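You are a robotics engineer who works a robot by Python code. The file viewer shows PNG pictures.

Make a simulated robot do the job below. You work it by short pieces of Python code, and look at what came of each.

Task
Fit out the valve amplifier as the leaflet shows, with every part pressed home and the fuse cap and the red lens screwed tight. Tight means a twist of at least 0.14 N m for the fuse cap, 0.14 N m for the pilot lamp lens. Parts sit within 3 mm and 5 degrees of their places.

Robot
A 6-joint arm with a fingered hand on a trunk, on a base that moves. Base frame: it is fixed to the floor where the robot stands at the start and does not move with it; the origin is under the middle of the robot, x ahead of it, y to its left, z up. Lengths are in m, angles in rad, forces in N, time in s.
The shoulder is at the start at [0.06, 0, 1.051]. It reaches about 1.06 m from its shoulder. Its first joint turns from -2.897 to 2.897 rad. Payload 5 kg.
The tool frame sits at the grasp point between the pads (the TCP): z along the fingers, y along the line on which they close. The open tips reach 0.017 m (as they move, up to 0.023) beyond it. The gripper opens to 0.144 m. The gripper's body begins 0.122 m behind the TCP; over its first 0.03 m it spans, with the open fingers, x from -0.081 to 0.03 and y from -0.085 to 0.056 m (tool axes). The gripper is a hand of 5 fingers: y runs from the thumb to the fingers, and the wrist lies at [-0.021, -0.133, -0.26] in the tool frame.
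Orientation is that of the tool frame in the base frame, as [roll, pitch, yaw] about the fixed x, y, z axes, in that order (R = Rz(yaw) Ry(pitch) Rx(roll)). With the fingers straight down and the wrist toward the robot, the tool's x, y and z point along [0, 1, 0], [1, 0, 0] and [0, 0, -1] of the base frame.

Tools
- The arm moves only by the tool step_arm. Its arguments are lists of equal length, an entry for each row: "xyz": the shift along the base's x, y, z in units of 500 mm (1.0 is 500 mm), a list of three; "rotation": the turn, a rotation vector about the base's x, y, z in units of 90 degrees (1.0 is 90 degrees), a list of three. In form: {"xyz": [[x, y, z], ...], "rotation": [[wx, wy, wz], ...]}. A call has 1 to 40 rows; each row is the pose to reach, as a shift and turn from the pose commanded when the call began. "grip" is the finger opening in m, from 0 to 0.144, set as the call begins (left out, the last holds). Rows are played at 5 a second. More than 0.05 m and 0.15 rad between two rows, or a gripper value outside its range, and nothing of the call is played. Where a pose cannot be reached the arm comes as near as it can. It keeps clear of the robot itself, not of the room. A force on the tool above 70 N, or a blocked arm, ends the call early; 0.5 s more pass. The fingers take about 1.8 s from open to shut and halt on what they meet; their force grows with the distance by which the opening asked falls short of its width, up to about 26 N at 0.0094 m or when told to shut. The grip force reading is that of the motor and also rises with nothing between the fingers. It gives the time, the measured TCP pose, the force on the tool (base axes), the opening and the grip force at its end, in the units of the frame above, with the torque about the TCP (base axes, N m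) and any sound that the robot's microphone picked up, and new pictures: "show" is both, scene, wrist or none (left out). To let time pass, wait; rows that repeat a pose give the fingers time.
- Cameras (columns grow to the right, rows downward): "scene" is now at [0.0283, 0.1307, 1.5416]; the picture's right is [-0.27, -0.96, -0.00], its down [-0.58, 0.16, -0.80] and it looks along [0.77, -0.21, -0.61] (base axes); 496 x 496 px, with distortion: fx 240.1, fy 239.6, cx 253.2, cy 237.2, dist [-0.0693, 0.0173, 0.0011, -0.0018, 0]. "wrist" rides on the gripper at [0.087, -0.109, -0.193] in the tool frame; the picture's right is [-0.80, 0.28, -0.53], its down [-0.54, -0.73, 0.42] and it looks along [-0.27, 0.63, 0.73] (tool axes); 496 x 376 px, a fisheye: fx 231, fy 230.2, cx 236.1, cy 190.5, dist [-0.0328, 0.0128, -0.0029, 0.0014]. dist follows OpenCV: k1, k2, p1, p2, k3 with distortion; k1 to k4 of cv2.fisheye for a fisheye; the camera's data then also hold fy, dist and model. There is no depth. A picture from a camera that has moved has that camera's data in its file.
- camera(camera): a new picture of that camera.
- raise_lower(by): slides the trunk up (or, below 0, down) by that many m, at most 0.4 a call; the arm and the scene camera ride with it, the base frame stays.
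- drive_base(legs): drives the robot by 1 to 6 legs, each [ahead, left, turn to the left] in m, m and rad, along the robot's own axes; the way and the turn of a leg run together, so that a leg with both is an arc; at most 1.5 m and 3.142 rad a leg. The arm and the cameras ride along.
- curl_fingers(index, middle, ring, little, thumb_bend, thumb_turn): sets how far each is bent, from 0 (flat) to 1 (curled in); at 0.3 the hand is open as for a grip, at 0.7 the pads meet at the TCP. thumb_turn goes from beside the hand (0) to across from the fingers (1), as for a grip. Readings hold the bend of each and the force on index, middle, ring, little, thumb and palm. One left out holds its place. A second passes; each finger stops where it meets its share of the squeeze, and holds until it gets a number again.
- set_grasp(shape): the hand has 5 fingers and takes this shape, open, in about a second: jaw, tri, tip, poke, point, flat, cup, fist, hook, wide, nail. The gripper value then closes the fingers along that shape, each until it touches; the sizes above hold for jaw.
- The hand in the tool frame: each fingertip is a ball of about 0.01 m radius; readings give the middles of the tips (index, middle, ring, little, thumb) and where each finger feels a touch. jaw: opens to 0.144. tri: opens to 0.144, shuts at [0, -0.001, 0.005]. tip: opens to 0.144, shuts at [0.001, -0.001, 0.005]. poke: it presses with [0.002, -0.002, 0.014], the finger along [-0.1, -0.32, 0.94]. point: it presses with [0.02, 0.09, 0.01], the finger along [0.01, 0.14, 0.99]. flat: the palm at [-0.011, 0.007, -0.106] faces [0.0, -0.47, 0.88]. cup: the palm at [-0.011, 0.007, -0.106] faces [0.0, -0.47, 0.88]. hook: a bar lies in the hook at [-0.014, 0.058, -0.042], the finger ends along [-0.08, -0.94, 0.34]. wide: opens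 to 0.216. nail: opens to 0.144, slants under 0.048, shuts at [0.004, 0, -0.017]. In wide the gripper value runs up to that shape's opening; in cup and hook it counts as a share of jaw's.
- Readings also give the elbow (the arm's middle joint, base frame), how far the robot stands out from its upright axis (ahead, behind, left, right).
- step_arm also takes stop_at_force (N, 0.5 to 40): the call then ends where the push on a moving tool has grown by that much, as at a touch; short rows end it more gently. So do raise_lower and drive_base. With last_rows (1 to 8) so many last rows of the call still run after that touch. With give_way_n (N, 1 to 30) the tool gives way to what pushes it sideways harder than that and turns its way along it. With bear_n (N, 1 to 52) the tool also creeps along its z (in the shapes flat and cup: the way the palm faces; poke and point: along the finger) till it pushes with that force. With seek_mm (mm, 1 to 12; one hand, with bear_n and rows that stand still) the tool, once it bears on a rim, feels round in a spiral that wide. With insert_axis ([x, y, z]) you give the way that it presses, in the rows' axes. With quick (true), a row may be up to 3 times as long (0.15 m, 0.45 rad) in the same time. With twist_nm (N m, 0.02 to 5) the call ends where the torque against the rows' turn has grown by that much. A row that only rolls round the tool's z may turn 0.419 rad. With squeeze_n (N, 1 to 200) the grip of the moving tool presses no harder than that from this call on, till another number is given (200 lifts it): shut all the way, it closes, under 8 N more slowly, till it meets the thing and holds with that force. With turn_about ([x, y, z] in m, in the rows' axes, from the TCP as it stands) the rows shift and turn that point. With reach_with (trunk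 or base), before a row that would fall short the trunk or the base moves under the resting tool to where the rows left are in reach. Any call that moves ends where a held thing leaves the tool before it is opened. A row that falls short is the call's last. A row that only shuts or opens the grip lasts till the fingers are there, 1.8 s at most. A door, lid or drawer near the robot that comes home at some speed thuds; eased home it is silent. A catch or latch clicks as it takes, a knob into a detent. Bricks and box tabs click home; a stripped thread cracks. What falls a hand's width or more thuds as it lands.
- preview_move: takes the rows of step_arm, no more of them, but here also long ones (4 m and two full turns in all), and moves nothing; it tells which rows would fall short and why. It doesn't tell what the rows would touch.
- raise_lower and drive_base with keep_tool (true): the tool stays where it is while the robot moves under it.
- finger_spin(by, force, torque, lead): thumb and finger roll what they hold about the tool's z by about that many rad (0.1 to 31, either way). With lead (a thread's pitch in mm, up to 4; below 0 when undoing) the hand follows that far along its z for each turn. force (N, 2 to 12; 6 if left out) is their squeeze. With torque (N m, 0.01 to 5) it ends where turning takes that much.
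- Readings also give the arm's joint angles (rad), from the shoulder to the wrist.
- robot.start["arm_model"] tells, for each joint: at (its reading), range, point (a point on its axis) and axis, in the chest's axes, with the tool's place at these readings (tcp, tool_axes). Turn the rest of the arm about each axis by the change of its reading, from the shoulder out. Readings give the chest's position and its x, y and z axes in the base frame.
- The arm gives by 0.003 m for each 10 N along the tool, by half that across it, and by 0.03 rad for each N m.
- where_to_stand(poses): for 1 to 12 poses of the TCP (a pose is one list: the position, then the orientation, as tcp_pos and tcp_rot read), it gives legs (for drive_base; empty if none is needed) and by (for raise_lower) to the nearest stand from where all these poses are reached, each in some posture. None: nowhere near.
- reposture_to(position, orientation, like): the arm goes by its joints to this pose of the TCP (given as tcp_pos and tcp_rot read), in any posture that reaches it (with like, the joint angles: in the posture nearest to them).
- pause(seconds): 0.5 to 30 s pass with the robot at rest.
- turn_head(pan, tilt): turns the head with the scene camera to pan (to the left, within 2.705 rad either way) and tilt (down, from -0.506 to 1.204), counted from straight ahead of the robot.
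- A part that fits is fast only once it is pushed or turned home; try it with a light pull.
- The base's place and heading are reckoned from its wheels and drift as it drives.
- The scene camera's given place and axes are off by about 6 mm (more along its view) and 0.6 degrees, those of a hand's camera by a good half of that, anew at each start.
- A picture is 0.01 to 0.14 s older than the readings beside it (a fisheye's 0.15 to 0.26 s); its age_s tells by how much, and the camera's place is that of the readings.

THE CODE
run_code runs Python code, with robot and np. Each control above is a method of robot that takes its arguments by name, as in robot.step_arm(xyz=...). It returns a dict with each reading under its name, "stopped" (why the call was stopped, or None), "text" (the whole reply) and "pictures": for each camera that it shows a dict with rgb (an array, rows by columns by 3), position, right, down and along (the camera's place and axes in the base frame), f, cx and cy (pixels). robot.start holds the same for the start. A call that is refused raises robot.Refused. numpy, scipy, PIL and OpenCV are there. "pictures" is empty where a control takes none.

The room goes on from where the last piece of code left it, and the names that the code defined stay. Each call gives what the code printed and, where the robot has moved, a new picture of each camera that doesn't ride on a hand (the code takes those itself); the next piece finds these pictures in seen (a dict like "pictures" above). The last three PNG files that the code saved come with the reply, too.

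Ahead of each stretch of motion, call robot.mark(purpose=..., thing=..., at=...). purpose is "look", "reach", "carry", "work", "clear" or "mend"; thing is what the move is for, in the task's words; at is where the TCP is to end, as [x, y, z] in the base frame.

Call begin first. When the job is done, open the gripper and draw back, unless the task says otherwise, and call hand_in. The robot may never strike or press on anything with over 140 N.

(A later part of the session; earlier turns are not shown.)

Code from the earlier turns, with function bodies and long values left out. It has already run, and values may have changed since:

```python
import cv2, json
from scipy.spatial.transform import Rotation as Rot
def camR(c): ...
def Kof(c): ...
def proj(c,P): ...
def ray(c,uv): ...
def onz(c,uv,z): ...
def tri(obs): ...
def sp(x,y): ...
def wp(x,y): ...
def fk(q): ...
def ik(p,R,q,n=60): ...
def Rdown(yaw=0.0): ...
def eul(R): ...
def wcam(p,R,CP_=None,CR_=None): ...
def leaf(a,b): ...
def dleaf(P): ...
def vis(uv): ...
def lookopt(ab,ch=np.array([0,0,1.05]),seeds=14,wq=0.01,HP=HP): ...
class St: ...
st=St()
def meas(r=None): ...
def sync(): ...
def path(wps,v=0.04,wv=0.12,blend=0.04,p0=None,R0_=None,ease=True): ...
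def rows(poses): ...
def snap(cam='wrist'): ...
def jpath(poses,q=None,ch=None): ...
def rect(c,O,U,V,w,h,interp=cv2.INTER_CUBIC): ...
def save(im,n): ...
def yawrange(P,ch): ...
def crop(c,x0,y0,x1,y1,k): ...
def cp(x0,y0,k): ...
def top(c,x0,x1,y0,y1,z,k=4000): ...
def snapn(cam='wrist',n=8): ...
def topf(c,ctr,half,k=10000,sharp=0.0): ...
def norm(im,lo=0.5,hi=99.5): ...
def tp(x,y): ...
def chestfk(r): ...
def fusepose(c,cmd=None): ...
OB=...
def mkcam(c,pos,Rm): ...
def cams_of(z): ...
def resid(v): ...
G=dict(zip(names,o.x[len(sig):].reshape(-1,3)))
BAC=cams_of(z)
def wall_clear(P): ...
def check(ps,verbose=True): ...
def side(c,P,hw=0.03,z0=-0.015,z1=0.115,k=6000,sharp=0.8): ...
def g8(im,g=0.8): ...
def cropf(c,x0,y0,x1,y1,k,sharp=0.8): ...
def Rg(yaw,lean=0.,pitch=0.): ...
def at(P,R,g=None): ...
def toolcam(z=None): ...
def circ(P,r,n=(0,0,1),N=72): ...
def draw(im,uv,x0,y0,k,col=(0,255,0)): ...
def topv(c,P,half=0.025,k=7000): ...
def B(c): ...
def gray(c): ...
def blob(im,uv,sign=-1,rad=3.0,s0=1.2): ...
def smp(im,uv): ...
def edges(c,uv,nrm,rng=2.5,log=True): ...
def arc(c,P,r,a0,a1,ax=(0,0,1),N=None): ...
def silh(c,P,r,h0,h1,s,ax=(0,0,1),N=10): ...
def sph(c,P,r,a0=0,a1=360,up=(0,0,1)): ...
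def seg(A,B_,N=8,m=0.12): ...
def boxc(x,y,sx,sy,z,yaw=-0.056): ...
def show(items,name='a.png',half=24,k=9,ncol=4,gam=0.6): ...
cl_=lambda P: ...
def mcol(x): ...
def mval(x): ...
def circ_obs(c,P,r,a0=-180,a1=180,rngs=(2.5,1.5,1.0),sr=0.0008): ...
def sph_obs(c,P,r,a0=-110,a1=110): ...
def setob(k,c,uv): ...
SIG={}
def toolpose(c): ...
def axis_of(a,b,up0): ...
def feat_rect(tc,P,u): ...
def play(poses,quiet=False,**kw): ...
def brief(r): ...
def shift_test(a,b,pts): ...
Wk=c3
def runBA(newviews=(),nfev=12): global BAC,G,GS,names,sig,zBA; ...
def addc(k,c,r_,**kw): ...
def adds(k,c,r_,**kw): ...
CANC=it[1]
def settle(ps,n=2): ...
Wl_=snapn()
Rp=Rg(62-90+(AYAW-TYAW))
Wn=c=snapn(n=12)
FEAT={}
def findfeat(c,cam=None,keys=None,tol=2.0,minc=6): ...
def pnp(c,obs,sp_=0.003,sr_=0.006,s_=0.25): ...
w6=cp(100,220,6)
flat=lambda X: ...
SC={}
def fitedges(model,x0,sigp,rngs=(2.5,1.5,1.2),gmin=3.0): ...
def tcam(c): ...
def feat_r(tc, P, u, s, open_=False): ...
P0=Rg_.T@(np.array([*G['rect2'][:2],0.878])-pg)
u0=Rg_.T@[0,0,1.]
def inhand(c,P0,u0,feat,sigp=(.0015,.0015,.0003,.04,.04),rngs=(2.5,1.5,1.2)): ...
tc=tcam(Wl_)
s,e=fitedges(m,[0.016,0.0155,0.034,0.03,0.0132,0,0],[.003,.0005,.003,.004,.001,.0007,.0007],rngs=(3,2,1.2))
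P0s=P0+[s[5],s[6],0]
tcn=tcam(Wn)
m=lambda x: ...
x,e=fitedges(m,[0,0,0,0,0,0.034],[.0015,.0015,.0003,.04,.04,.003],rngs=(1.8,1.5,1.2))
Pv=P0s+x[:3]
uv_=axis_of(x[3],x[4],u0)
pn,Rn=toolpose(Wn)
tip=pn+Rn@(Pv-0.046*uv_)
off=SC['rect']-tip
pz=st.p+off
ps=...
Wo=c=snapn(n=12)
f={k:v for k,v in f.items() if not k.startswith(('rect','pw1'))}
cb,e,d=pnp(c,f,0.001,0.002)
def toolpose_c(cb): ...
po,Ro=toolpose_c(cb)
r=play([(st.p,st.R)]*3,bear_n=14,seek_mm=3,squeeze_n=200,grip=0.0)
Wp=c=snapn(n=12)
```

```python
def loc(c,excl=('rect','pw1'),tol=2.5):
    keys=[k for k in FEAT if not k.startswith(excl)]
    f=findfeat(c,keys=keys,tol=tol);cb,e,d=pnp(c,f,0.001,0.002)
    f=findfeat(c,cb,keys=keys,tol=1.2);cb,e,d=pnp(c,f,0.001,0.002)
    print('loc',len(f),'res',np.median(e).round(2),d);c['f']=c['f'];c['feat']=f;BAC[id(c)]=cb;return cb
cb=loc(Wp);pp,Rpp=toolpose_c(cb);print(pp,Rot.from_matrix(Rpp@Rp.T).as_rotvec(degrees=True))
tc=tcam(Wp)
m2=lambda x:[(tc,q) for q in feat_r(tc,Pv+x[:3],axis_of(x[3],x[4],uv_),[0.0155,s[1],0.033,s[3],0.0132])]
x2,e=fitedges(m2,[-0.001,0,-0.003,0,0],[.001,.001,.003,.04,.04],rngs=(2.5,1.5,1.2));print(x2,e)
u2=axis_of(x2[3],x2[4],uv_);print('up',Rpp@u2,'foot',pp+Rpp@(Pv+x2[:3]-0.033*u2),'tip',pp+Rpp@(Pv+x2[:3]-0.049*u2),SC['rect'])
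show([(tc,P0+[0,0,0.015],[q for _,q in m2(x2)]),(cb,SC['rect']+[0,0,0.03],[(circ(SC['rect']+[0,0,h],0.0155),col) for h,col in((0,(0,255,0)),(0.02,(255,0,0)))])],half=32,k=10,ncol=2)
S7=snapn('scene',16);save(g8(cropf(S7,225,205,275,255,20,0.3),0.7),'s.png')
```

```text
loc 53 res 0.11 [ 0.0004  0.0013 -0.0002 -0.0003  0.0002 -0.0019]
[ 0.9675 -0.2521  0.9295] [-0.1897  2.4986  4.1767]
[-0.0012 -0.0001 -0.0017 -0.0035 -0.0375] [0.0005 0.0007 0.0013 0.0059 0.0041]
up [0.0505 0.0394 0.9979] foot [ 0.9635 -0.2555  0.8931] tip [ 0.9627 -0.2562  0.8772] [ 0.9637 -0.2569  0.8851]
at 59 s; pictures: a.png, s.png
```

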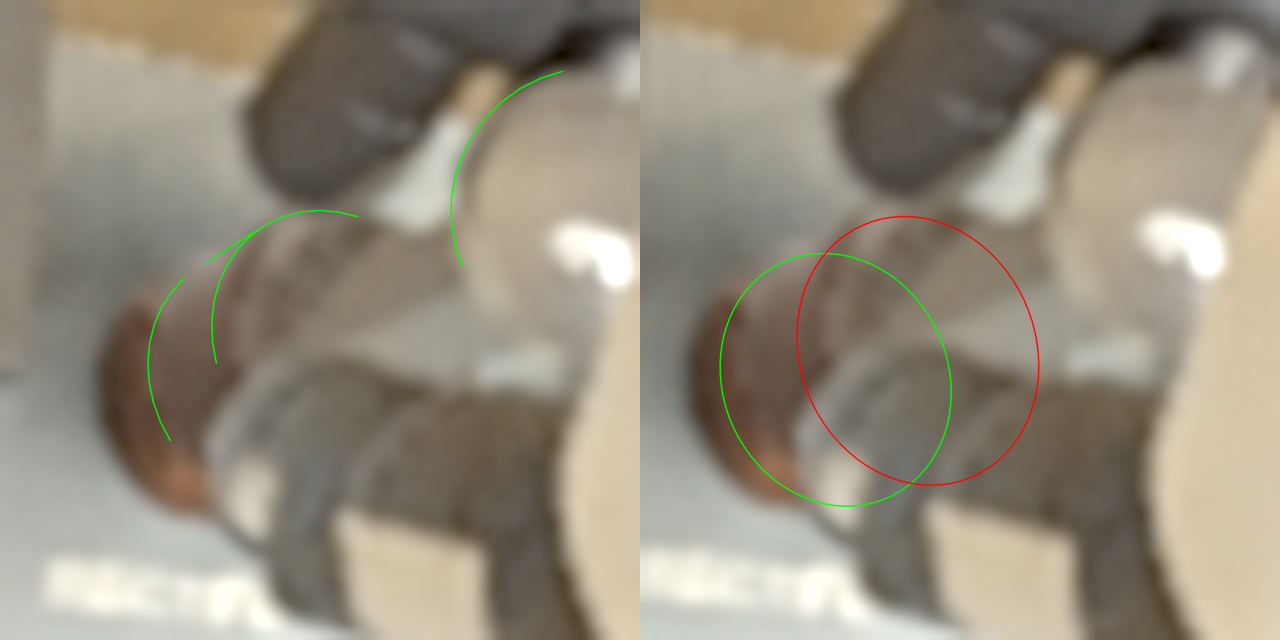

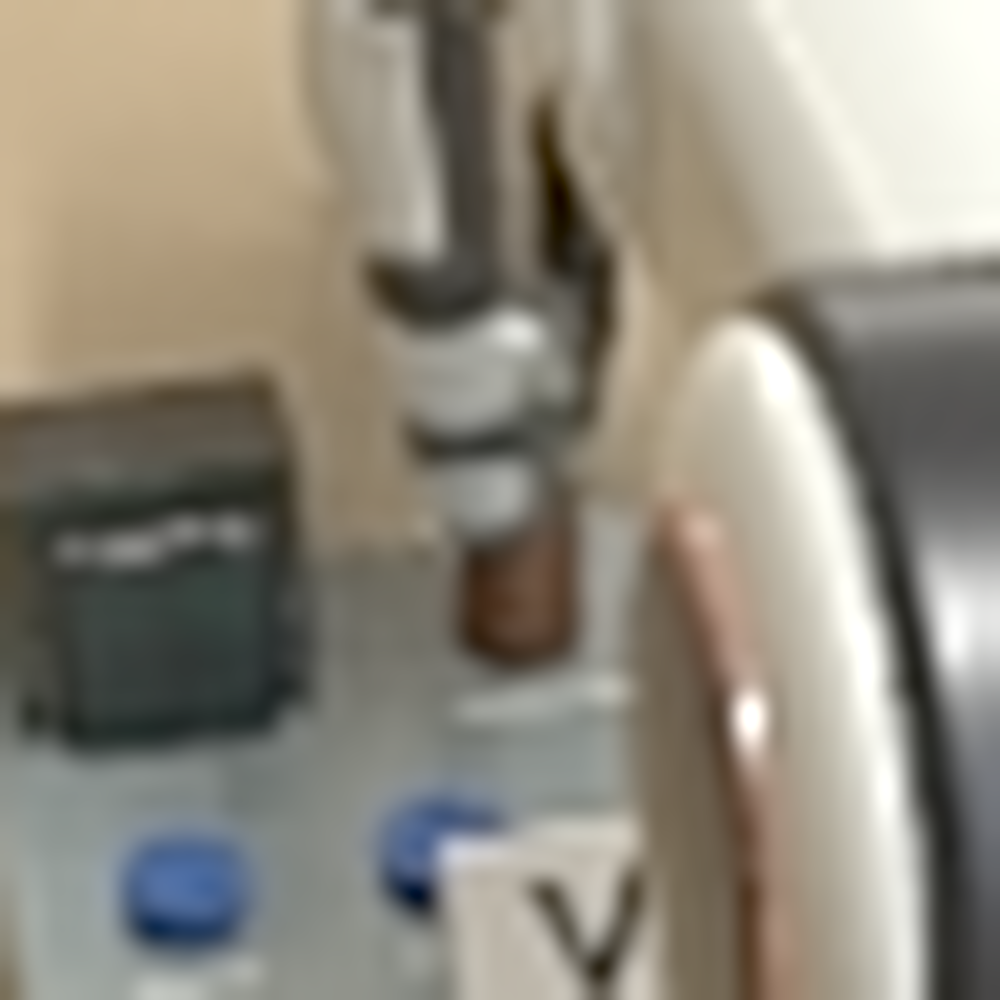

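```python
sync()
uw=Rpp@u2;corr=Rot.from_rotvec(np.cross(uw,[0,0,1.])*0.85).as_matrix();piv=st.p+Rpp@(Pv+x2[:3]-0.043*u2)
pA=piv+corr@(st.p-piv);RA=corr@st.R;print(pA-st.p)
ps=path([(pA,RA)],v=0.001,wv=0.02,ease=False)+path([(pA-[0,0,0.02],RA)],p0=pA,R0_=RA,v=0.0015,ease=False)
r=play(ps,stop_at_force=22);print(r['fingertips']);Wq=c=snapn(n=12)
cb=loc(c);pq,Rq=toolpose_c(cb);print(pq)
show([(tcam(Wp),P0+[0,0,0.015],[]),(tcam(c),P0+[0,0,0.015],[q for _,q in m2(x2)]),(cb,SC['rect']+[0,0,0.03],[(circ(SC['rect']+[0,0,h],0.0155),col) for h,col in((0,(0,255,0)),(0.02,(255,0,0)))])],half=32,k=8,ncol=3)
```

```text
[-0.002  -0.0016  0.0002]
stopped: stopped in row 17: the force on the tool changed by as much as was asked; the commanded pose now lies on the row's line, as far along as the tool got | time_s=63.4 tcp_pos=[0.9658, -0.2533, 0.9273] tcp_rot=[-3.136, -0.028, 1.174] force=[0.2, 3.1, 4.1] wrist_torque=[-0.07, 0.02, 0.04] width=0.0181 gripper_force=25.9 finger forces=[12.1, 15.7, 0.0, 0.0, 24.1, 0.1]
    touch : [[0.0068, 0.009, 0.0047], [-0.0117, 0.0147, 0.0052], None, None, [-0.0016, -0.0137, 0.0039]]
    heard : snap
[[0.012, 0.0144, 0.0046], [-0.0133, 0.0206, 0.0049], [-0.0364, -0.0056, -0.0927], [-0.0531, -0.0081, -0.1004], [0.0008, -0.0206, 0.0045]]
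loc 52 res 0.1 [ 0.0006  0.0004 -0.0005  0.0014  0.0003  0.0006]
[ 0.9665 -0.2526  0.9259]
at 63 s; pictures: scene, a.png
```

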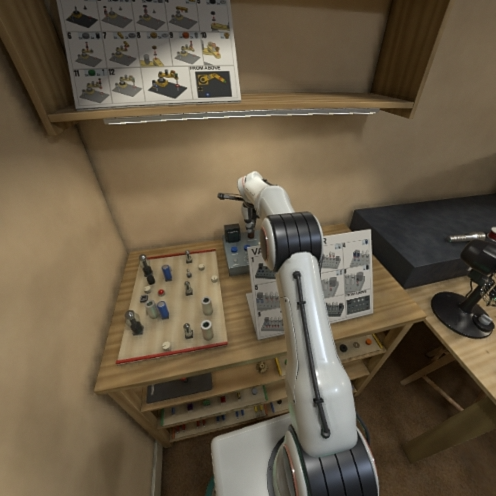

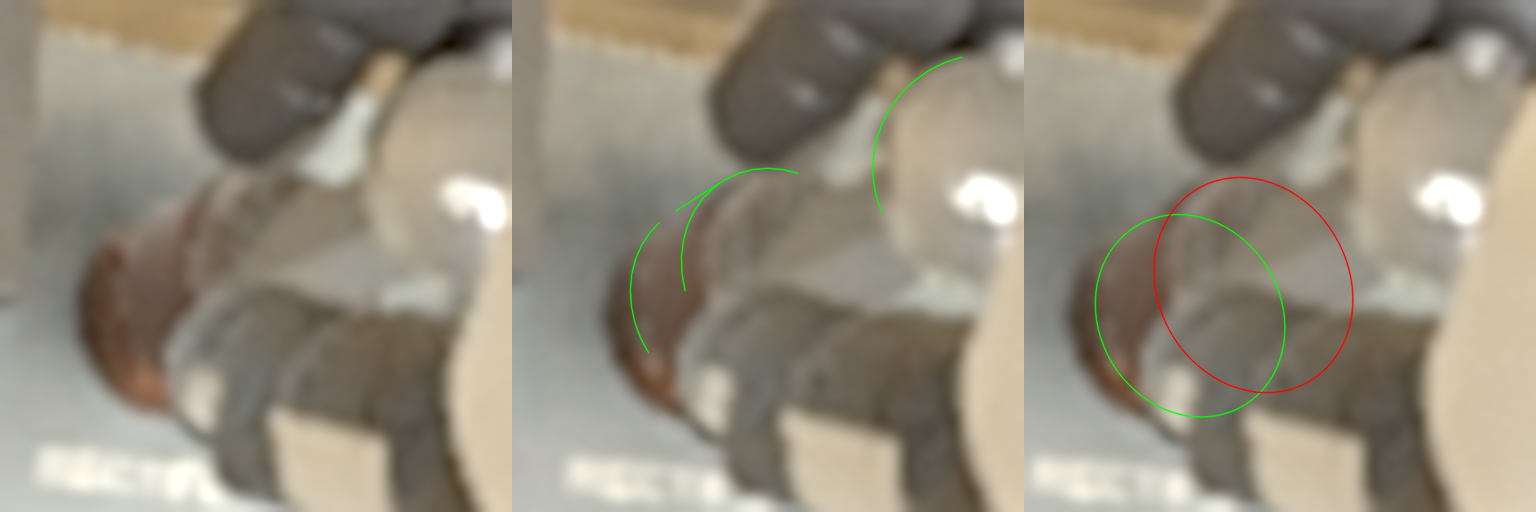

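```python
def pull(d=0.003,**kw):
    p_=st.p.copy();r=play([(p_+[0,0,d*k],st.R) for k in(0.5,1,1,1)],quiet=True,**kw);print('pull',r['stopped'],r['tcp_pos'],r.get('mean force'),r['force'],r.get('heard'));return r
st.p=meas()[0]-[0,0,0.0005]
r=pull(0.0028)
```

```text
pull None [0.9654, -0.2537, 0.9277] [1.31, 2.15, -1.52] [1.5, 3.4, -1.4] None
at 64 s; pictures: scene
```

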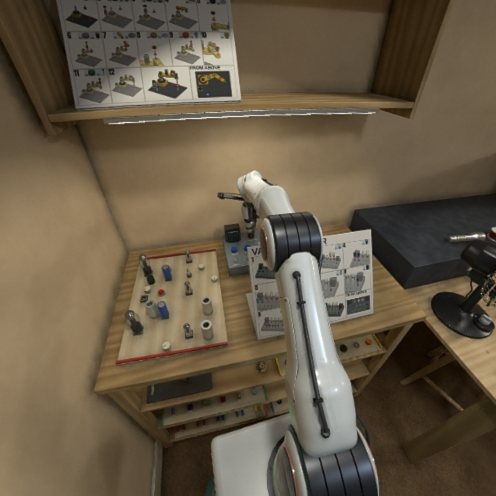

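```python
for k in('pAT','pBT','capA','capB'): print(k,G[k])
gp=np.array([0.0015,0.0003,0.005]);R1=Rg(68);V=G['pBT'].copy()
robot.mark(purpose='clear',thing='rectifier valve',at=list(map(float,st.p+[0,0,0.06])))
p_=st.p.copy();up=[(p_,st.R)]*2+path([(p_+[0,0,0.06],st.R)],v=0.03)[:-1]
hov=at([V[0],V[1],0.955],R1)
ps=settle(path([(p_+[0,0,0.07],st.R),(np.array([0.92,-0.1,1.0]),Rg(5)),(hov[0]+[0,-0.03,0.04],Rg(60)),hov],v=0.04,blend=0.03),1)
ps=[(p_,st.R)]*2+ps
assert check(ps)
r=play(ps[:5],grip=0.05,quiet=True)
robot.mark(purpose='reach',thing='power valve',at=[float(V[0]),float(V[1]),0.906])
r=play(ps[5:],grip=0.056);c=Wr=snapn()
save(cv2.resize(g8(c['f32'],0.7),None,fx=3,fy=3,interpolation=cv2.INTER_CUBIC),'w.png')
```

```text
pAT [0.6221 0.2082 0.9252]
pBT [0.8813 0.1928 0.924 ]
capA [0.6595 0.123  0.9   ]
capB [0.8337 0.1125 0.8992]
n=21 leaf 0.093 wall 0.013 shelf 0.073 ikerr 0.0000 dqmax 0.14 qend [-0.31  1.03  0.    0.59  0.16  1.34 -1.38] ['every row is in reach']
stopped: None | time_s=70.3 tcp_pos=[0.8816, 0.1916, 0.956] tcp_rot=[-3.141, -0.004, 2.753] force=[0.2, 0.7, 0.0] wrist_torque=[0.01, 0.0, -0.03] width=0.0564 gripper_force=0.0 finger forces=[0.0, 0.1, 0.0, 0.0, 0.0, 0.1]
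at 70 s; pictures: scene, w.png
```

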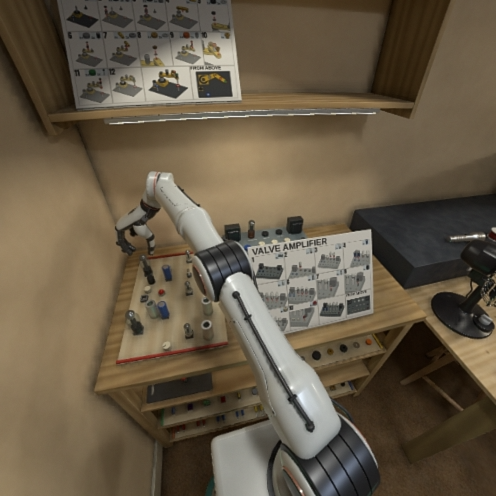

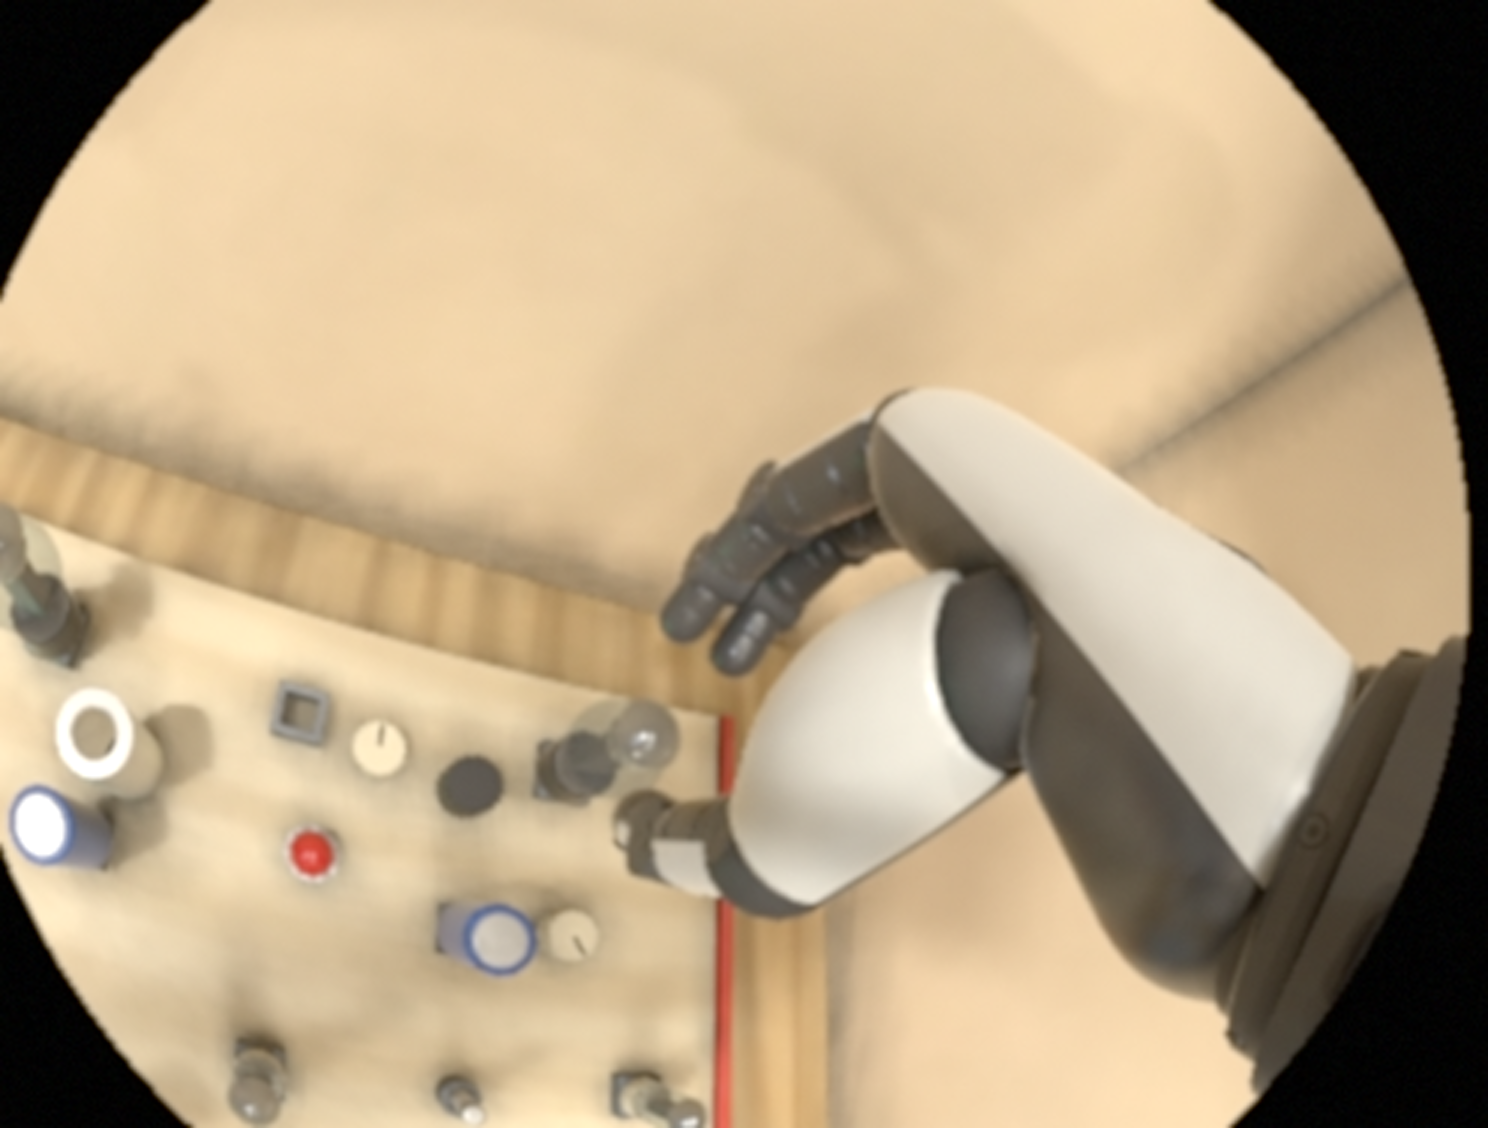

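```python
c=Wr;items=[]
G['canC2']=CANC.copy();OB['canC2']=[];addc('canC2',Wk,0.0093)
for k,r_ in[('capA',0.0103),('capB',0.0103),('knD',0.0118),('knE',0.0118),('fcapT',0.0125),('canC2',0.0093)]: addc(k,c,r_,rngs=(3,2,1.2,1))
adds('pBT',c,0.0137);adds('svB',c,0.0105,a0=-80,a1=80)
setob('lensR',c,wp(311,852));setob('rail_fl',c,wp(727,716));setob('fuseT',c,wp(473,1109));setob('fuse',c,wp(455,1094))
runBA([c]);show(items,half=20,k=6,ncol=5)
for k in('pBT','capB','canC2','capA','knE','fcapT','svB'): print(k,G[k])
def use(c): st.p,st.R=toolpose(c)
use(c);print(st.p)
V=G['pBT'].copy();ZG=0.900;tg=at([V[0],V[1],ZG],R1)
ps=settle(path([(tg[0]+[0,0,0.035],R1),tg],v=0.025,blend=0.01),1)
r=play(ps);Ws0=snapn()
r=play([(st.p,st.R)]*2,grip=0.0,squeeze_n=4);print(r['fingertips']);Ws1=snapn()
save(np.hstack([g8(cropf(c,170,180,280,330,7),0.6) for c in(Ws0,Ws1)]),'w.png')
```

```text
hand-eye [-0.0027  0.0026 -0.002   0.0061 -0.0058  0.0029] +- [0.0005 0.0005 0.0016 0.0016 0.0014 0.0015] rms 0.8
pBT [0.8816 0.1927 0.9232]
capB [0.8338 0.1125 0.8986]
canC2 [0.6745 0.1605 0.8964]
capA [0.6594 0.1231 0.8997]
knE [0.8824 0.1134 0.8474]
fcapT [0.8323 0.1789 0.8576]
svB [0.7417 0.0381 0.8841]
[0.8808 0.1912 0.9563]
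stopped: None | time_s=71.8 tcp_pos=[0.8835, 0.193, 0.9058] tcp_rot=[-3.14, 0.0, 2.754] force=[-0.2, -0.1, 0.6] wrist_torque=[-0.02, 0.0, 0.0] width=0.0564 gripper_force=0.1 finger forces=[0.1, 0.1, 0.0, 0.1, 0.0, 0.0]
stopped: None | time_s=73.5 tcp_pos=[0.8837, 0.1929, 0.906] tcp_rot=[-3.14, 0.001, 2.754] force=[0.2, 0.3, -0.3] mean force=[0.15, -0.09, 0.25] wrist_torque=[-0.03, 0.0, 0.02] width=0.0363 gripper_force=3.6 finger forces=[0.3, 2.5, 0.0, 0.1, 2.7, 0.0]
    touch : [None, [-0.0086, 0.0187, 0.005], None, None, [0.001, -0.0214, 0.0057]]
[[0.0117, 0.0278, 0.0048], [-0.0121, 0.0257, 0.0045], [-0.0351, -0.0098, -0.0818], [-0.0518, -0.0111, -0.0904], [0.0002, -0.0311, 0.0044]]
at 73 s; pictures: scene, a.png, w.png
```

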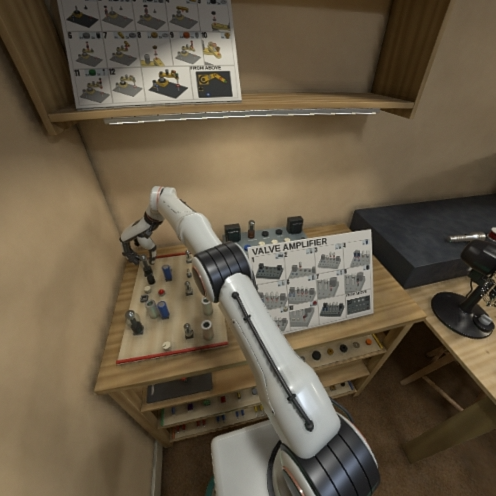

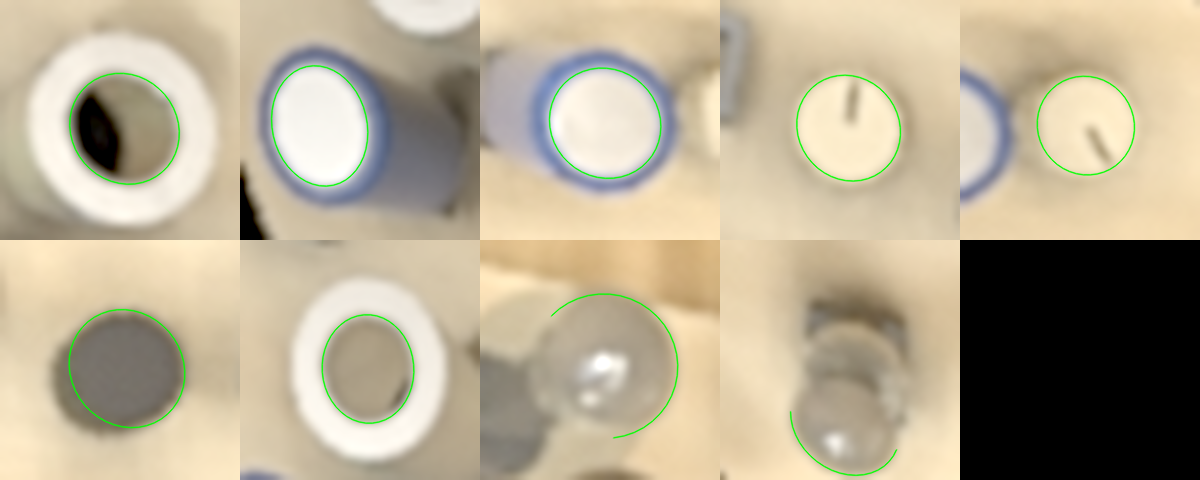

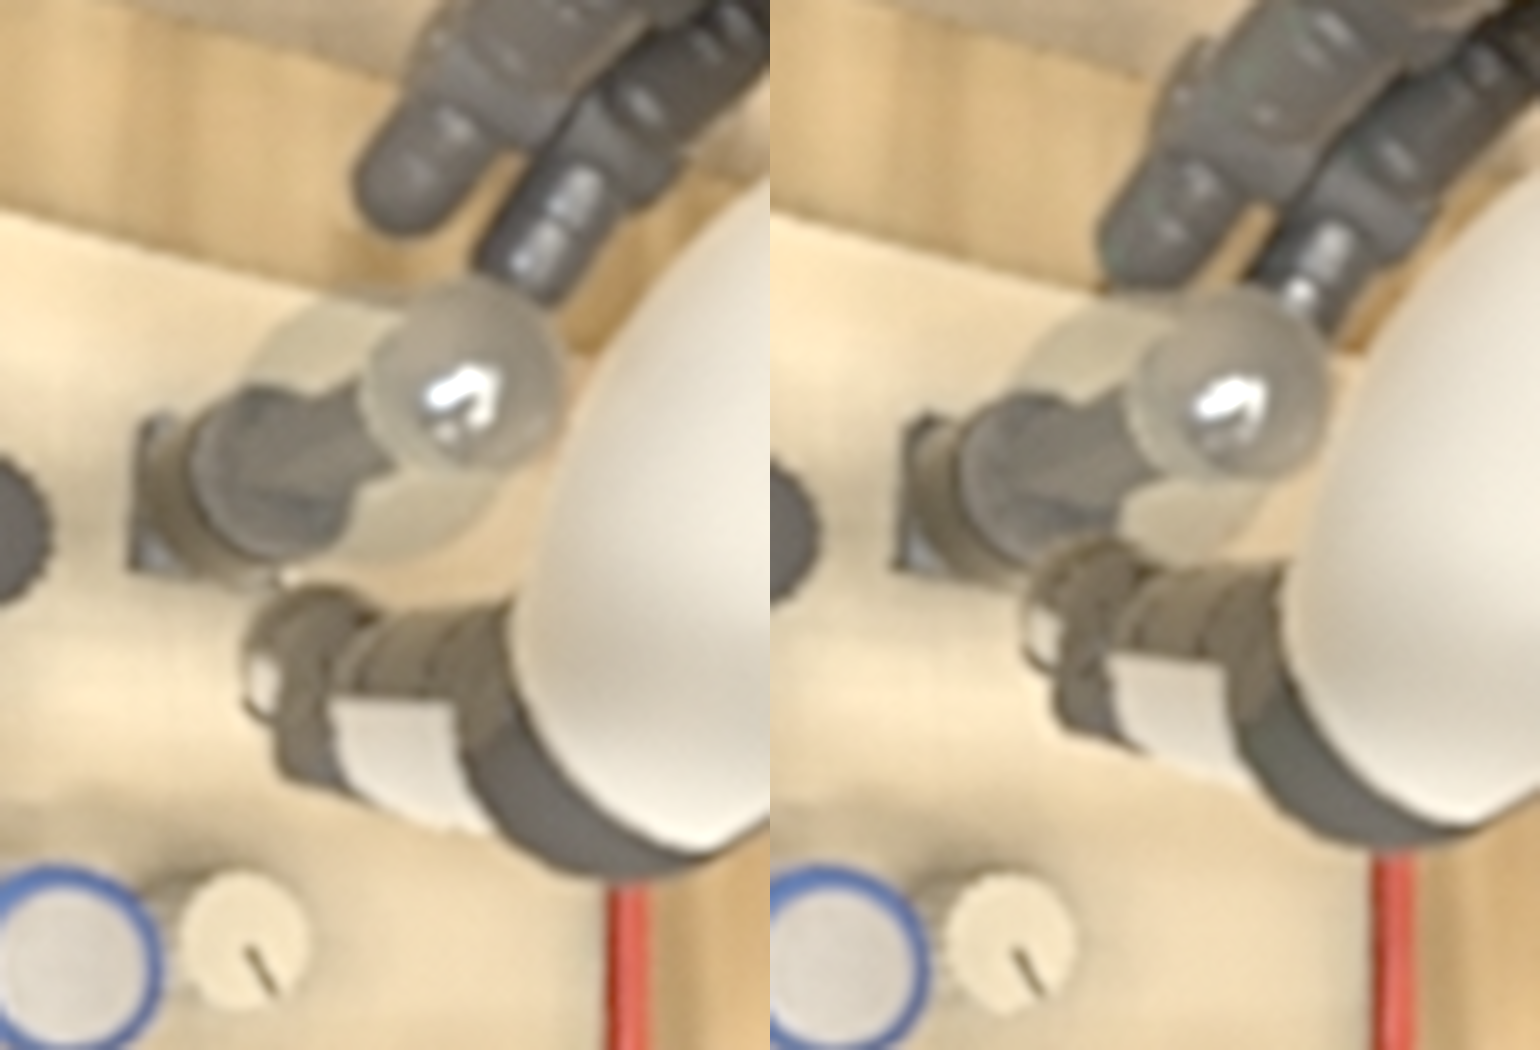

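```python
def locT(c,lst):
    """camera place from tray landmarks"""
    obs={}
    for k,r_ in lst: obs[k]=circ_obs(c,G[k],r_)[0]
    cb,e,d=pnp(c,obs,0.0008,0.0015,0.2);BAC[id(c)]=cb;print('locT',e.round(2),d);return cb
for c in(Ws0,Ws1): locT(c,[('capB',0.0103),('knD',0.0118),('knE',0.0118),('fcapT',0.0125),('canC2',0.0093)])
pg,Rg_=toolpose(Ws0);P0=Rg_.T@(np.array([V[0],V[1],ZG])-pg);u0=Rg_.T@[0,0,1.];print(P0,u0,pg)
def feat_p(tc,P,u,s,open_=False):
    # base top below grip, radius, dome above grip, dome radius, bulb centre above grip, bulb radius, foot below grip
    return [arc(tc,P-s[0]*u,s[1],-120,100 if open_ else 35,u),sph(tc,P+s[2]*u,s[3],-180,180 if open_ else 150,u),sph(tc,P+s[4]*u,s[5],-125,-70,u),sph(tc,P+s[4]*u,s[5],60,95,u),silh(tc,P,s[1],-0.052,-s[0]-.001,-1,u,6)]
tc=tcam(Ws0);m=lambda x:[(tc,q) for q in feat_p(tc,P0+[x[6],x[7],0],u0,x,True)]
sP,e=fitedges(m,[0.036,0.0145,0.023,0.0137,-0.003,0.02,0,0],[.003,.001,.003,.001,.004,.001,.0005,.0005],rngs=(3,2,1.2));print(sP,e);P0s=P0+[sP[6],sP[7],0]
items=[(tc,P0+[0,0,0.02],[q for _,q in m(sP)])]
P,u,e,it=inhand(Ws1,P0s,u0,lambda tc,P,u:feat_p(tc,P,u,sP));print(P,u);items.append(it)
yaw_pick=68;Rp=Rg(yaw_pick-90+1.0);SK=SC['pw1'].copy();LEN=ZG-0.8285
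robot.mark(purpose='carry',thing='power valve',at=[float(SK[0]),float(SK[1]),0.955])
use(Ws1);gv=P.copy()
ps=[(st.p+[0,0,0.002],st.R),(st.p+[0,0,0.007],st.R)]
ps+=settle(path([(st.p+[0,0,0.085],st.R),at([0.865,0.03,1.0],Rg(35),gv),at([0.875,-0.20,1.0],Rg(-10),gv),at([0.905,-0.315,0.995],Rp,gv),at([SK[0],SK[1],0.99],Rp,gv),at([SK[0],SK[1],SK[2]+LEN+0.008],Rp,gv)],p0=ps[-1][0],R0_=st.R,v=0.04,blend=0.022),2)
assert check(ps)
print(np.array([p for p,_ in ps]).round(3)[-14:])
show(items,half=36,k=8,ncol=3)
```

```text
locT [0.1  0.08 0.24 0.37 0.12] [-0.0001  0.0002  0.0002  0.0002  0.0003 -0.002 ]
locT [0.12 0.05 0.23 0.3  0.07] [ 0.      0.0003  0.0004  0.0003 -0.0001 -0.0018]
[ 0.0014 -0.0007  0.006 ] [-0.0017 -0.001  -1.    ] [0.8832 0.1928 0.906 ]
[ 0.0337  0.0157  0.0233  0.0147 -0.0035  0.0213  0.0002  0.0002] [0.0008 0.0001 0.0006 0.0001 0.0009 0.0001 0.0003 0.0004]
[ 0.0021 -0.0015  0.0061] [ 0.0114 -0.0065 -0.9999]
n=25 leaf 0.117 wall 0.013 shelf 0.071 ikerr 0.0000 dqmax 0.21 qend [ 0.19  0.79  0.    0.98 -0.38  0.87  0.03] ['every row is in reach']
[[ 0.87  -0.04   1.006]
 [ 0.871 -0.074  1.006]
 [ 0.873 -0.108  1.006]
 [ 0.874 -0.142  1.006]
 [ 0.875 -0.176  1.006]
 [ 0.879 -0.212  1.006]
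 [ 0.888 -0.249  1.004]
 [ 0.898 -0.286  1.002]
 [ 0.914 -0.316  1.   ]
 [ 0.948 -0.324  0.996]
 [ 0.962 -0.326  0.98 ]
 [ 0.962 -0.326  0.971]
 [ 0.962 -0.326  0.971]
 [ 0.962 -0.326  0.971]]
at 73 s; pictures: scene, a.png
```

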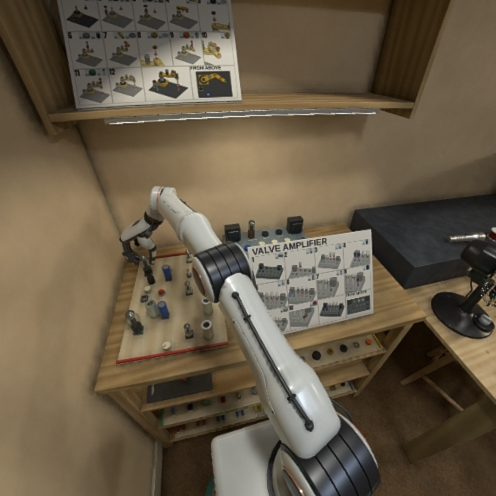

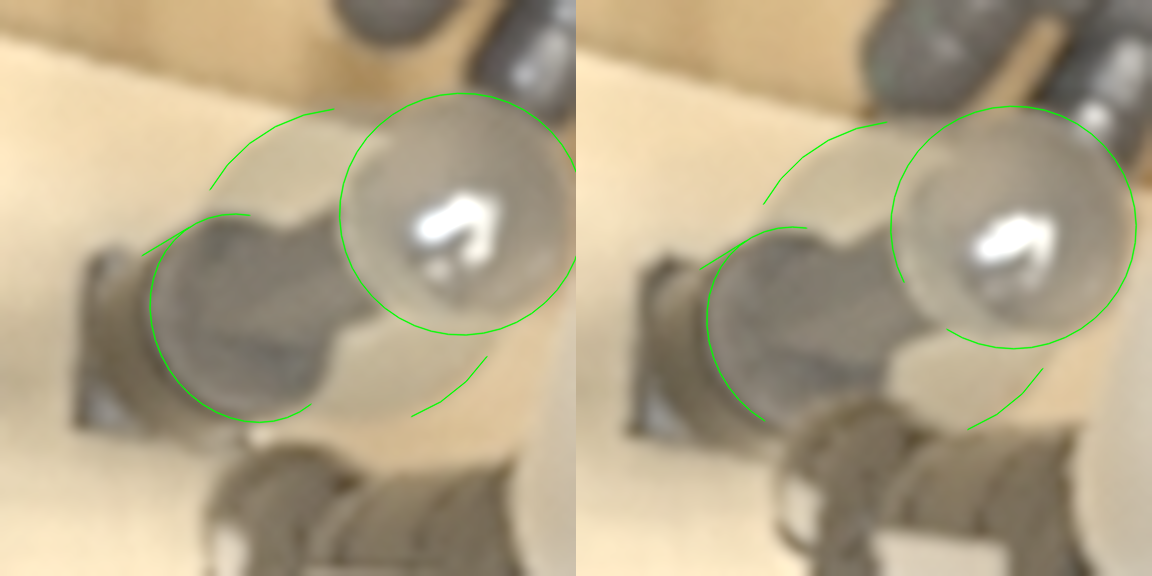

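```python
r=play(ps,squeeze_n=200,grip=0.0);print(r['fingertips']);c=Wt=snapn(n=12)
cb=loc(c,excl=('rect','pw1'));use(c)
P,u,e,it=inhand(c,P0s,u0,lambda tc,P,u:feat_p(tc,P,u,sP),rngs=(3,2,1.2));print(P,u,e)
tip=st.p+st.R@(P-LEN*u);print('up',st.R@u,'tip',tip,'off',SK-tip)
show([it,(cb,st.p+st.R@(P0+[0,0,0.02]),[circ(SK,0.016)]+[G[f'pw1_h{j}'][None] for j in range(4)])],half=40,k=9,ncol=2)
save(cv2.resize(g8(c['f32'],0.7),None,fx=3,fy=3,interpolation=cv2.INTER_CUBIC),'w.png')
```

```text
stopped: None | time_s=78.7 tcp_pos=[0.9622, -0.3289, 0.9712] tcp_rot=[3.14, 0.002, 1.212] force=[0.1, 0.1, -0.3] mean force=[0.32, 0.52, -0.97] wrist_torque=[-0.02, 0.03, -0.02] width=0.0312 gripper_force=26.6 finger forces=[9.9, 13.5, 0.1, 0.1, 21.8, 0.0]
    touch : [[0.0092, 0.019, 0.0058], [-0.0105, 0.0176, 0.0053], None, None, [0.001, -0.0206, 0.0058]]
[[0.0117, 0.0253, 0.0044], [-0.0131, 0.0241, 0.0058], [-0.0363, -0.0069, -0.0928], [-0.0518, -0.0085, -0.0999], [-0.0006, -0.0294, 0.004]]
loc 62 res 0.19 [-0.0001  0.0004 -0.0003  0.0004  0.0011 -0.0014]
[ 0.0013 -0.0003  0.0062] [-0.0194  0.0284 -0.9994] [0.0001 0.0002 0.0003 0.0035 0.003 ]
up [ 0.0196 -0.0256  0.9995] tip [ 0.9605 -0.3249  0.893 ] off [ 0.0005  0.0017 -0.0078]
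at 79 s; pictures: scene, a.png, w.png
```

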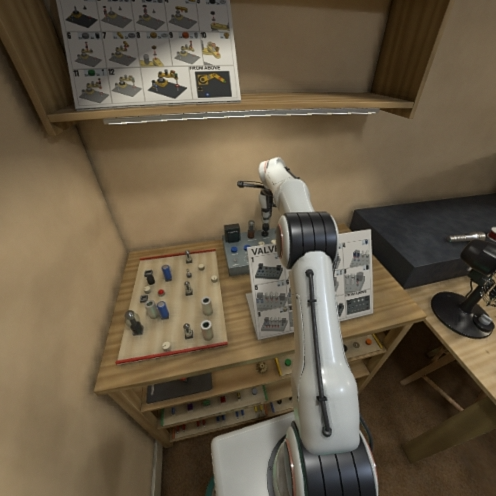

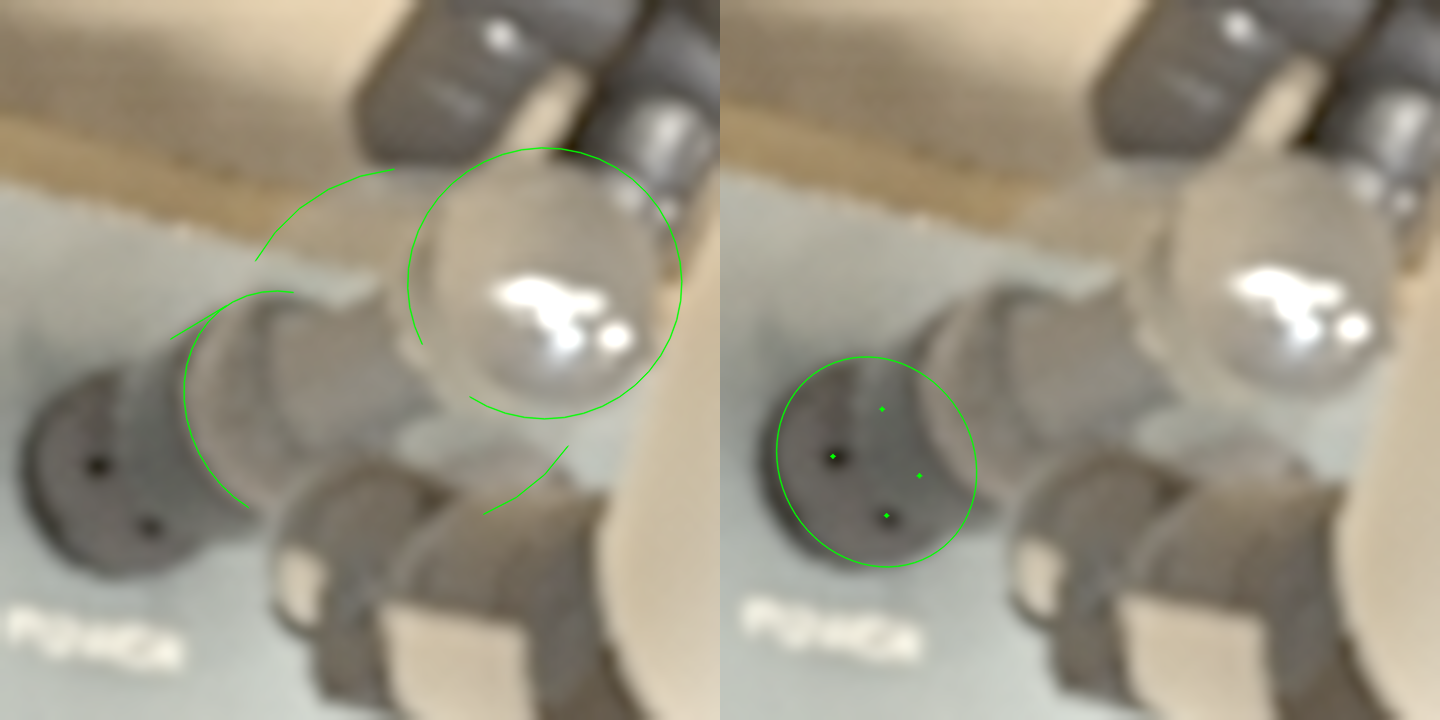

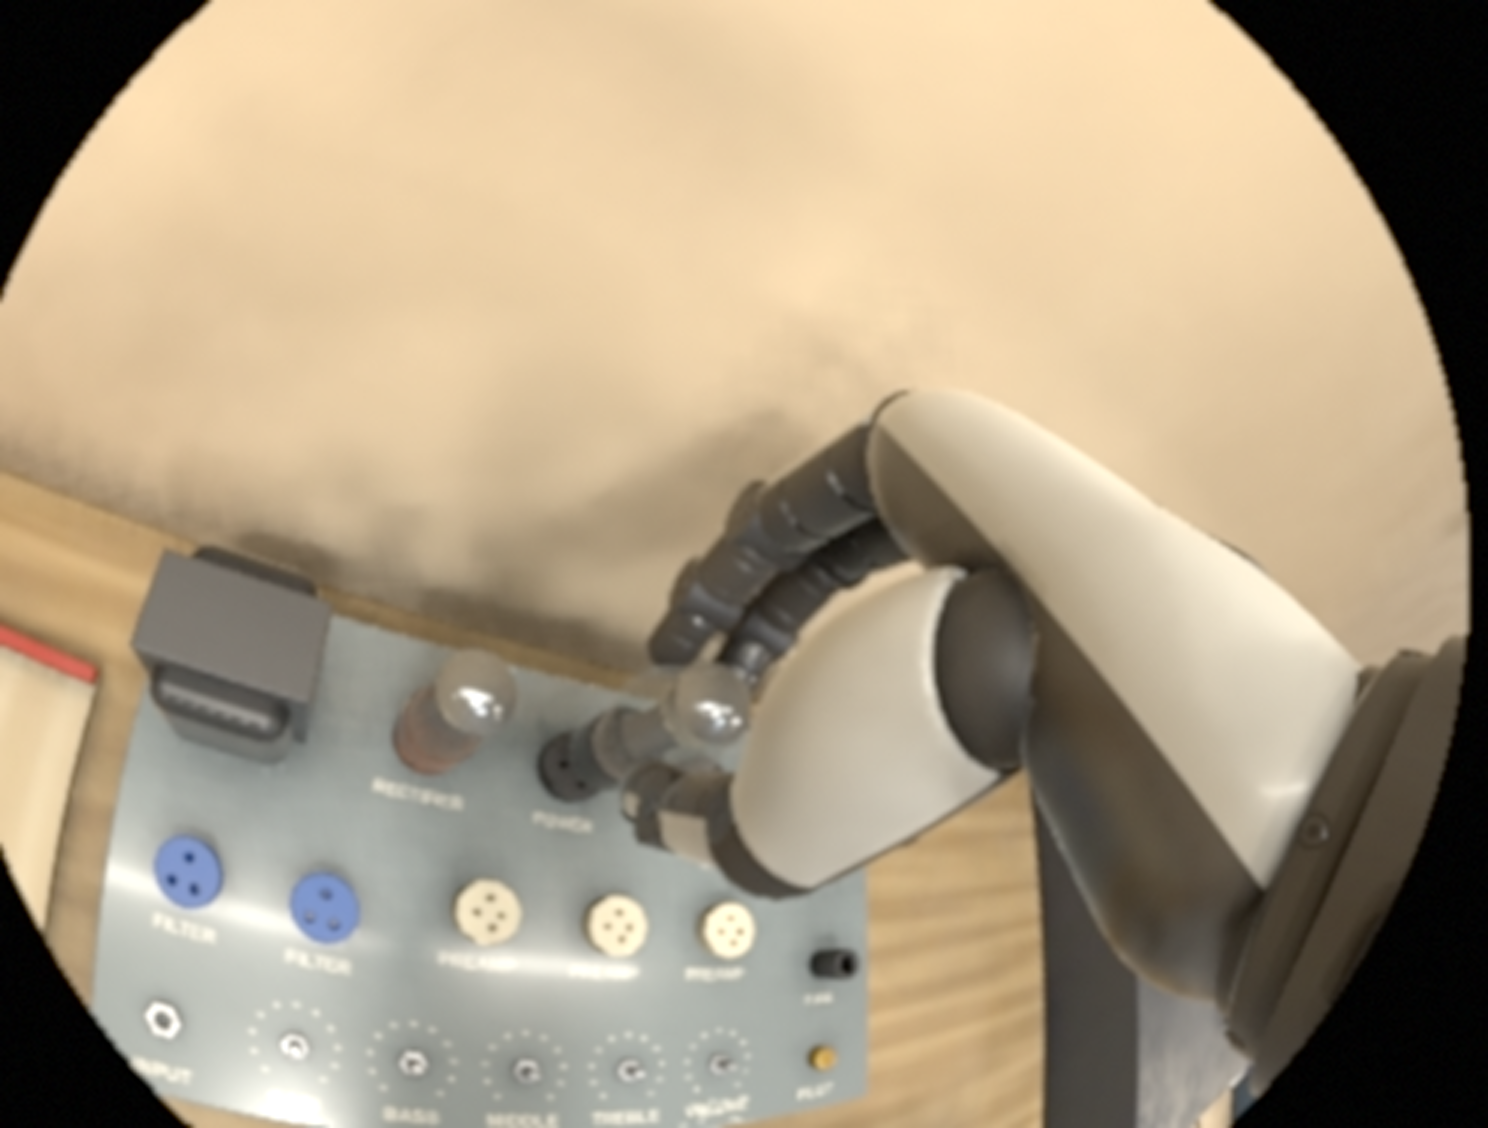

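```python
c=Wt;g_=gray(c)
for k,v in c['feat'].items(): setob(k,c,v);SIG[(k,id(c))]=0.18
for k in('pw1_h1','pw1_h3'): setob(k,c,blob(g_,proj(cb,G[k])[0],-1,2.4,1.1));SIG[(k,id(c))]=0.18
setob('input',c,wp(163,1019));setob('pilot',c,wp(824,1057))
OB['fuseH']=[(Wn,w6(1343,483)),(Wt,wp(848,963))]
old={k:G[k].copy() for k in FEAT}
runBA([c])
for k in SC: SC[k]=SC[k]+np.mean([G[n]-old[n] for n in FEAT if n.startswith(k+'_')],0)
cb=B(c);use(c);print(SC,G['fuseH'],G['pilot'])
Z=np.array([0,0,1.])
m=lambda x:[(cb,q) for q in(silh(cb,np.array([x[0],x[1],0]),x[2],0.882,0.903,-1),silh(cb,np.array([x[0],x[1],0]),x[2],0.882,0.903,1),arc(cb,np.array([x[0],x[1],0.8745]),x[2],-70,70),sph(cb,np.array([x[0],x[1],x[3]]),0.014,-100,100))]
x,e=fitedges(m,[*SC['rect'][:2],0.0157,0.9555],[.002,.002,.0005,.004]);print('seated rectifier',x,e)
P,u,e,it=inhand(c,P0s,u0,lambda tc,P,u:feat_p(tc,P,u,sP),rngs=(3,2,1.2));SK=SC['pw1']
tip=st.p+st.R@(P-LEN*u);print('up',st.R@u,'off',SK-tip)
show([(cb,SC['rect']+[0,0,0.03],[q for _,q in m(x)])],half=34,k=9)
```

```text
hand-eye [-0.0025  0.0025 -0.0019  0.0061 -0.0064  0.0029] +- [0.0005 0.0005 0.0016 0.0015 0.0013 0.0013] rms 0.82
{'rect': array([ 0.9637, -0.2572,  0.8853]), 'pw1': array([ 0.9611, -0.3238,  0.8853]), 'c1': array([ 0.8863, -0.164 ,  0.8856]), 'c2': array([ 0.8847, -0.2202,  0.8856]), 'pre1': array([ 0.8924, -0.2867,  0.8857]), 'pre2': array([ 0.8903, -0.3449,  0.8857]), 'pre3': array([ 0.888 , -0.4031,  0.8857])} [ 0.8645 -0.4756  0.8886] [ 0.8113 -0.465   0.8795]
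seated rectifier [ 0.9632 -0.2579  0.0158  0.9539] [0.0002 0.0002 0.0002 0.0005]
up [ 0.0179 -0.0243  0.9995] off [ 0.0003  0.0014 -0.008 ]
at 79 s; pictures: a.png
```

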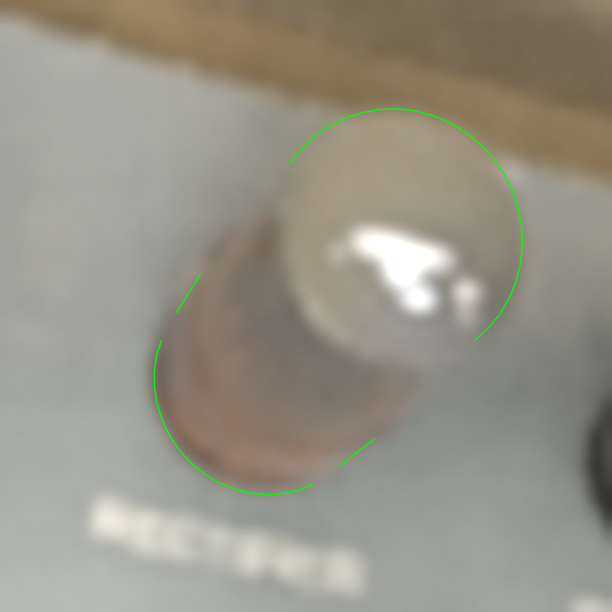

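```python
def aim(P,u,LEN,SK,yaw=0.,gain=1.0):
    """tool pose that stands the held part upright with its tips on SK"""
    uw=st.R@u;Rn_=Rot.from_euler('z',yaw,degrees=True).as_matrix()@Rot.from_rotvec(np.cross(uw,Z)*gain).as_matrix()@st.R
    return SK-Rn_@(P-LEN*u),Rn_
def lower(pz,Rn_,above=0.004,below=0.016,f=5,v=0.002):
    ps=path([(pz+[0,0,above],Rn_)],v=0.005,wv=0.03,ease=False)+path([(pz-[0,0,below],Rn_)],p0=pz+[0,0,above],R0_=Rn_,v=v,ease=False)
    r=play(ps,stop_at_force=f);print('depth mm',round((pz[2]-meas()[0][2])*1e3,1),'side',((meas()[0]-pz)[:2]*1e3).round(1));return r
SK=SC['pw1']+[-0.0003,-0.0004,0]
pz,Rn_=aim(P,u,LEN,SK,gain=0.85)
r=lower(pz,Rn_);c=Wu=snapn(n=12);cb=loc(c);pq,Rq=toolpose(c)
P2,u2,e,it=inhand(c,P,u,lambda tc,P,u:feat_p(tc,P,u,sP),sigp=(.0005,.0005,.001,.02,.02));print(P2-P,u2-u,'tip off',SK-(pq+Rq@(P2-LEN*u2)),'up',Rq@u2)
show([it,(cb,pq+Rq@(P0+[0,0,0.02]),[circ(SK,0.016)])],half=40,k=9,ncol=2)
```

```text
stopped: stopped in row 6: the force on the tool changed by as much as was asked; the commanded pose now lies on the row's line, as far along as the tool got | time_s=80.5 tcp_pos=[0.9613, -0.325, 0.9607] tcp_rot=[3.119, 0.013, 1.21] force=[-0.2, -0.1, 1.0] wrist_torque=[-0.03, -0.01, 0.0] width=0.0312 gripper_force=25.9 finger forces=[9.9, 16.3, 0.1, 0.0, 23.5, 0.0]
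    touch : [[0.0093, 0.0175, 0.0066], [-0.0096, 0.018, 0.0058], None, None, [0.0005, -0.0203, 0.0056]]
depth mm 2.3 side [0.4 0.7]
loc 56 res 0.13 [ 0.0006  0.0002 -0.0002 -0.0009 -0.0011 -0.0014]
[-0.0003  0.0008  0.0011] [0.0018 0.0109 0.0003] tip off [-0.0014 -0.0003  0.0024] up [ 0.0106 -0.0071  0.9999]
at 80 s; pictures: scene, a.png
```

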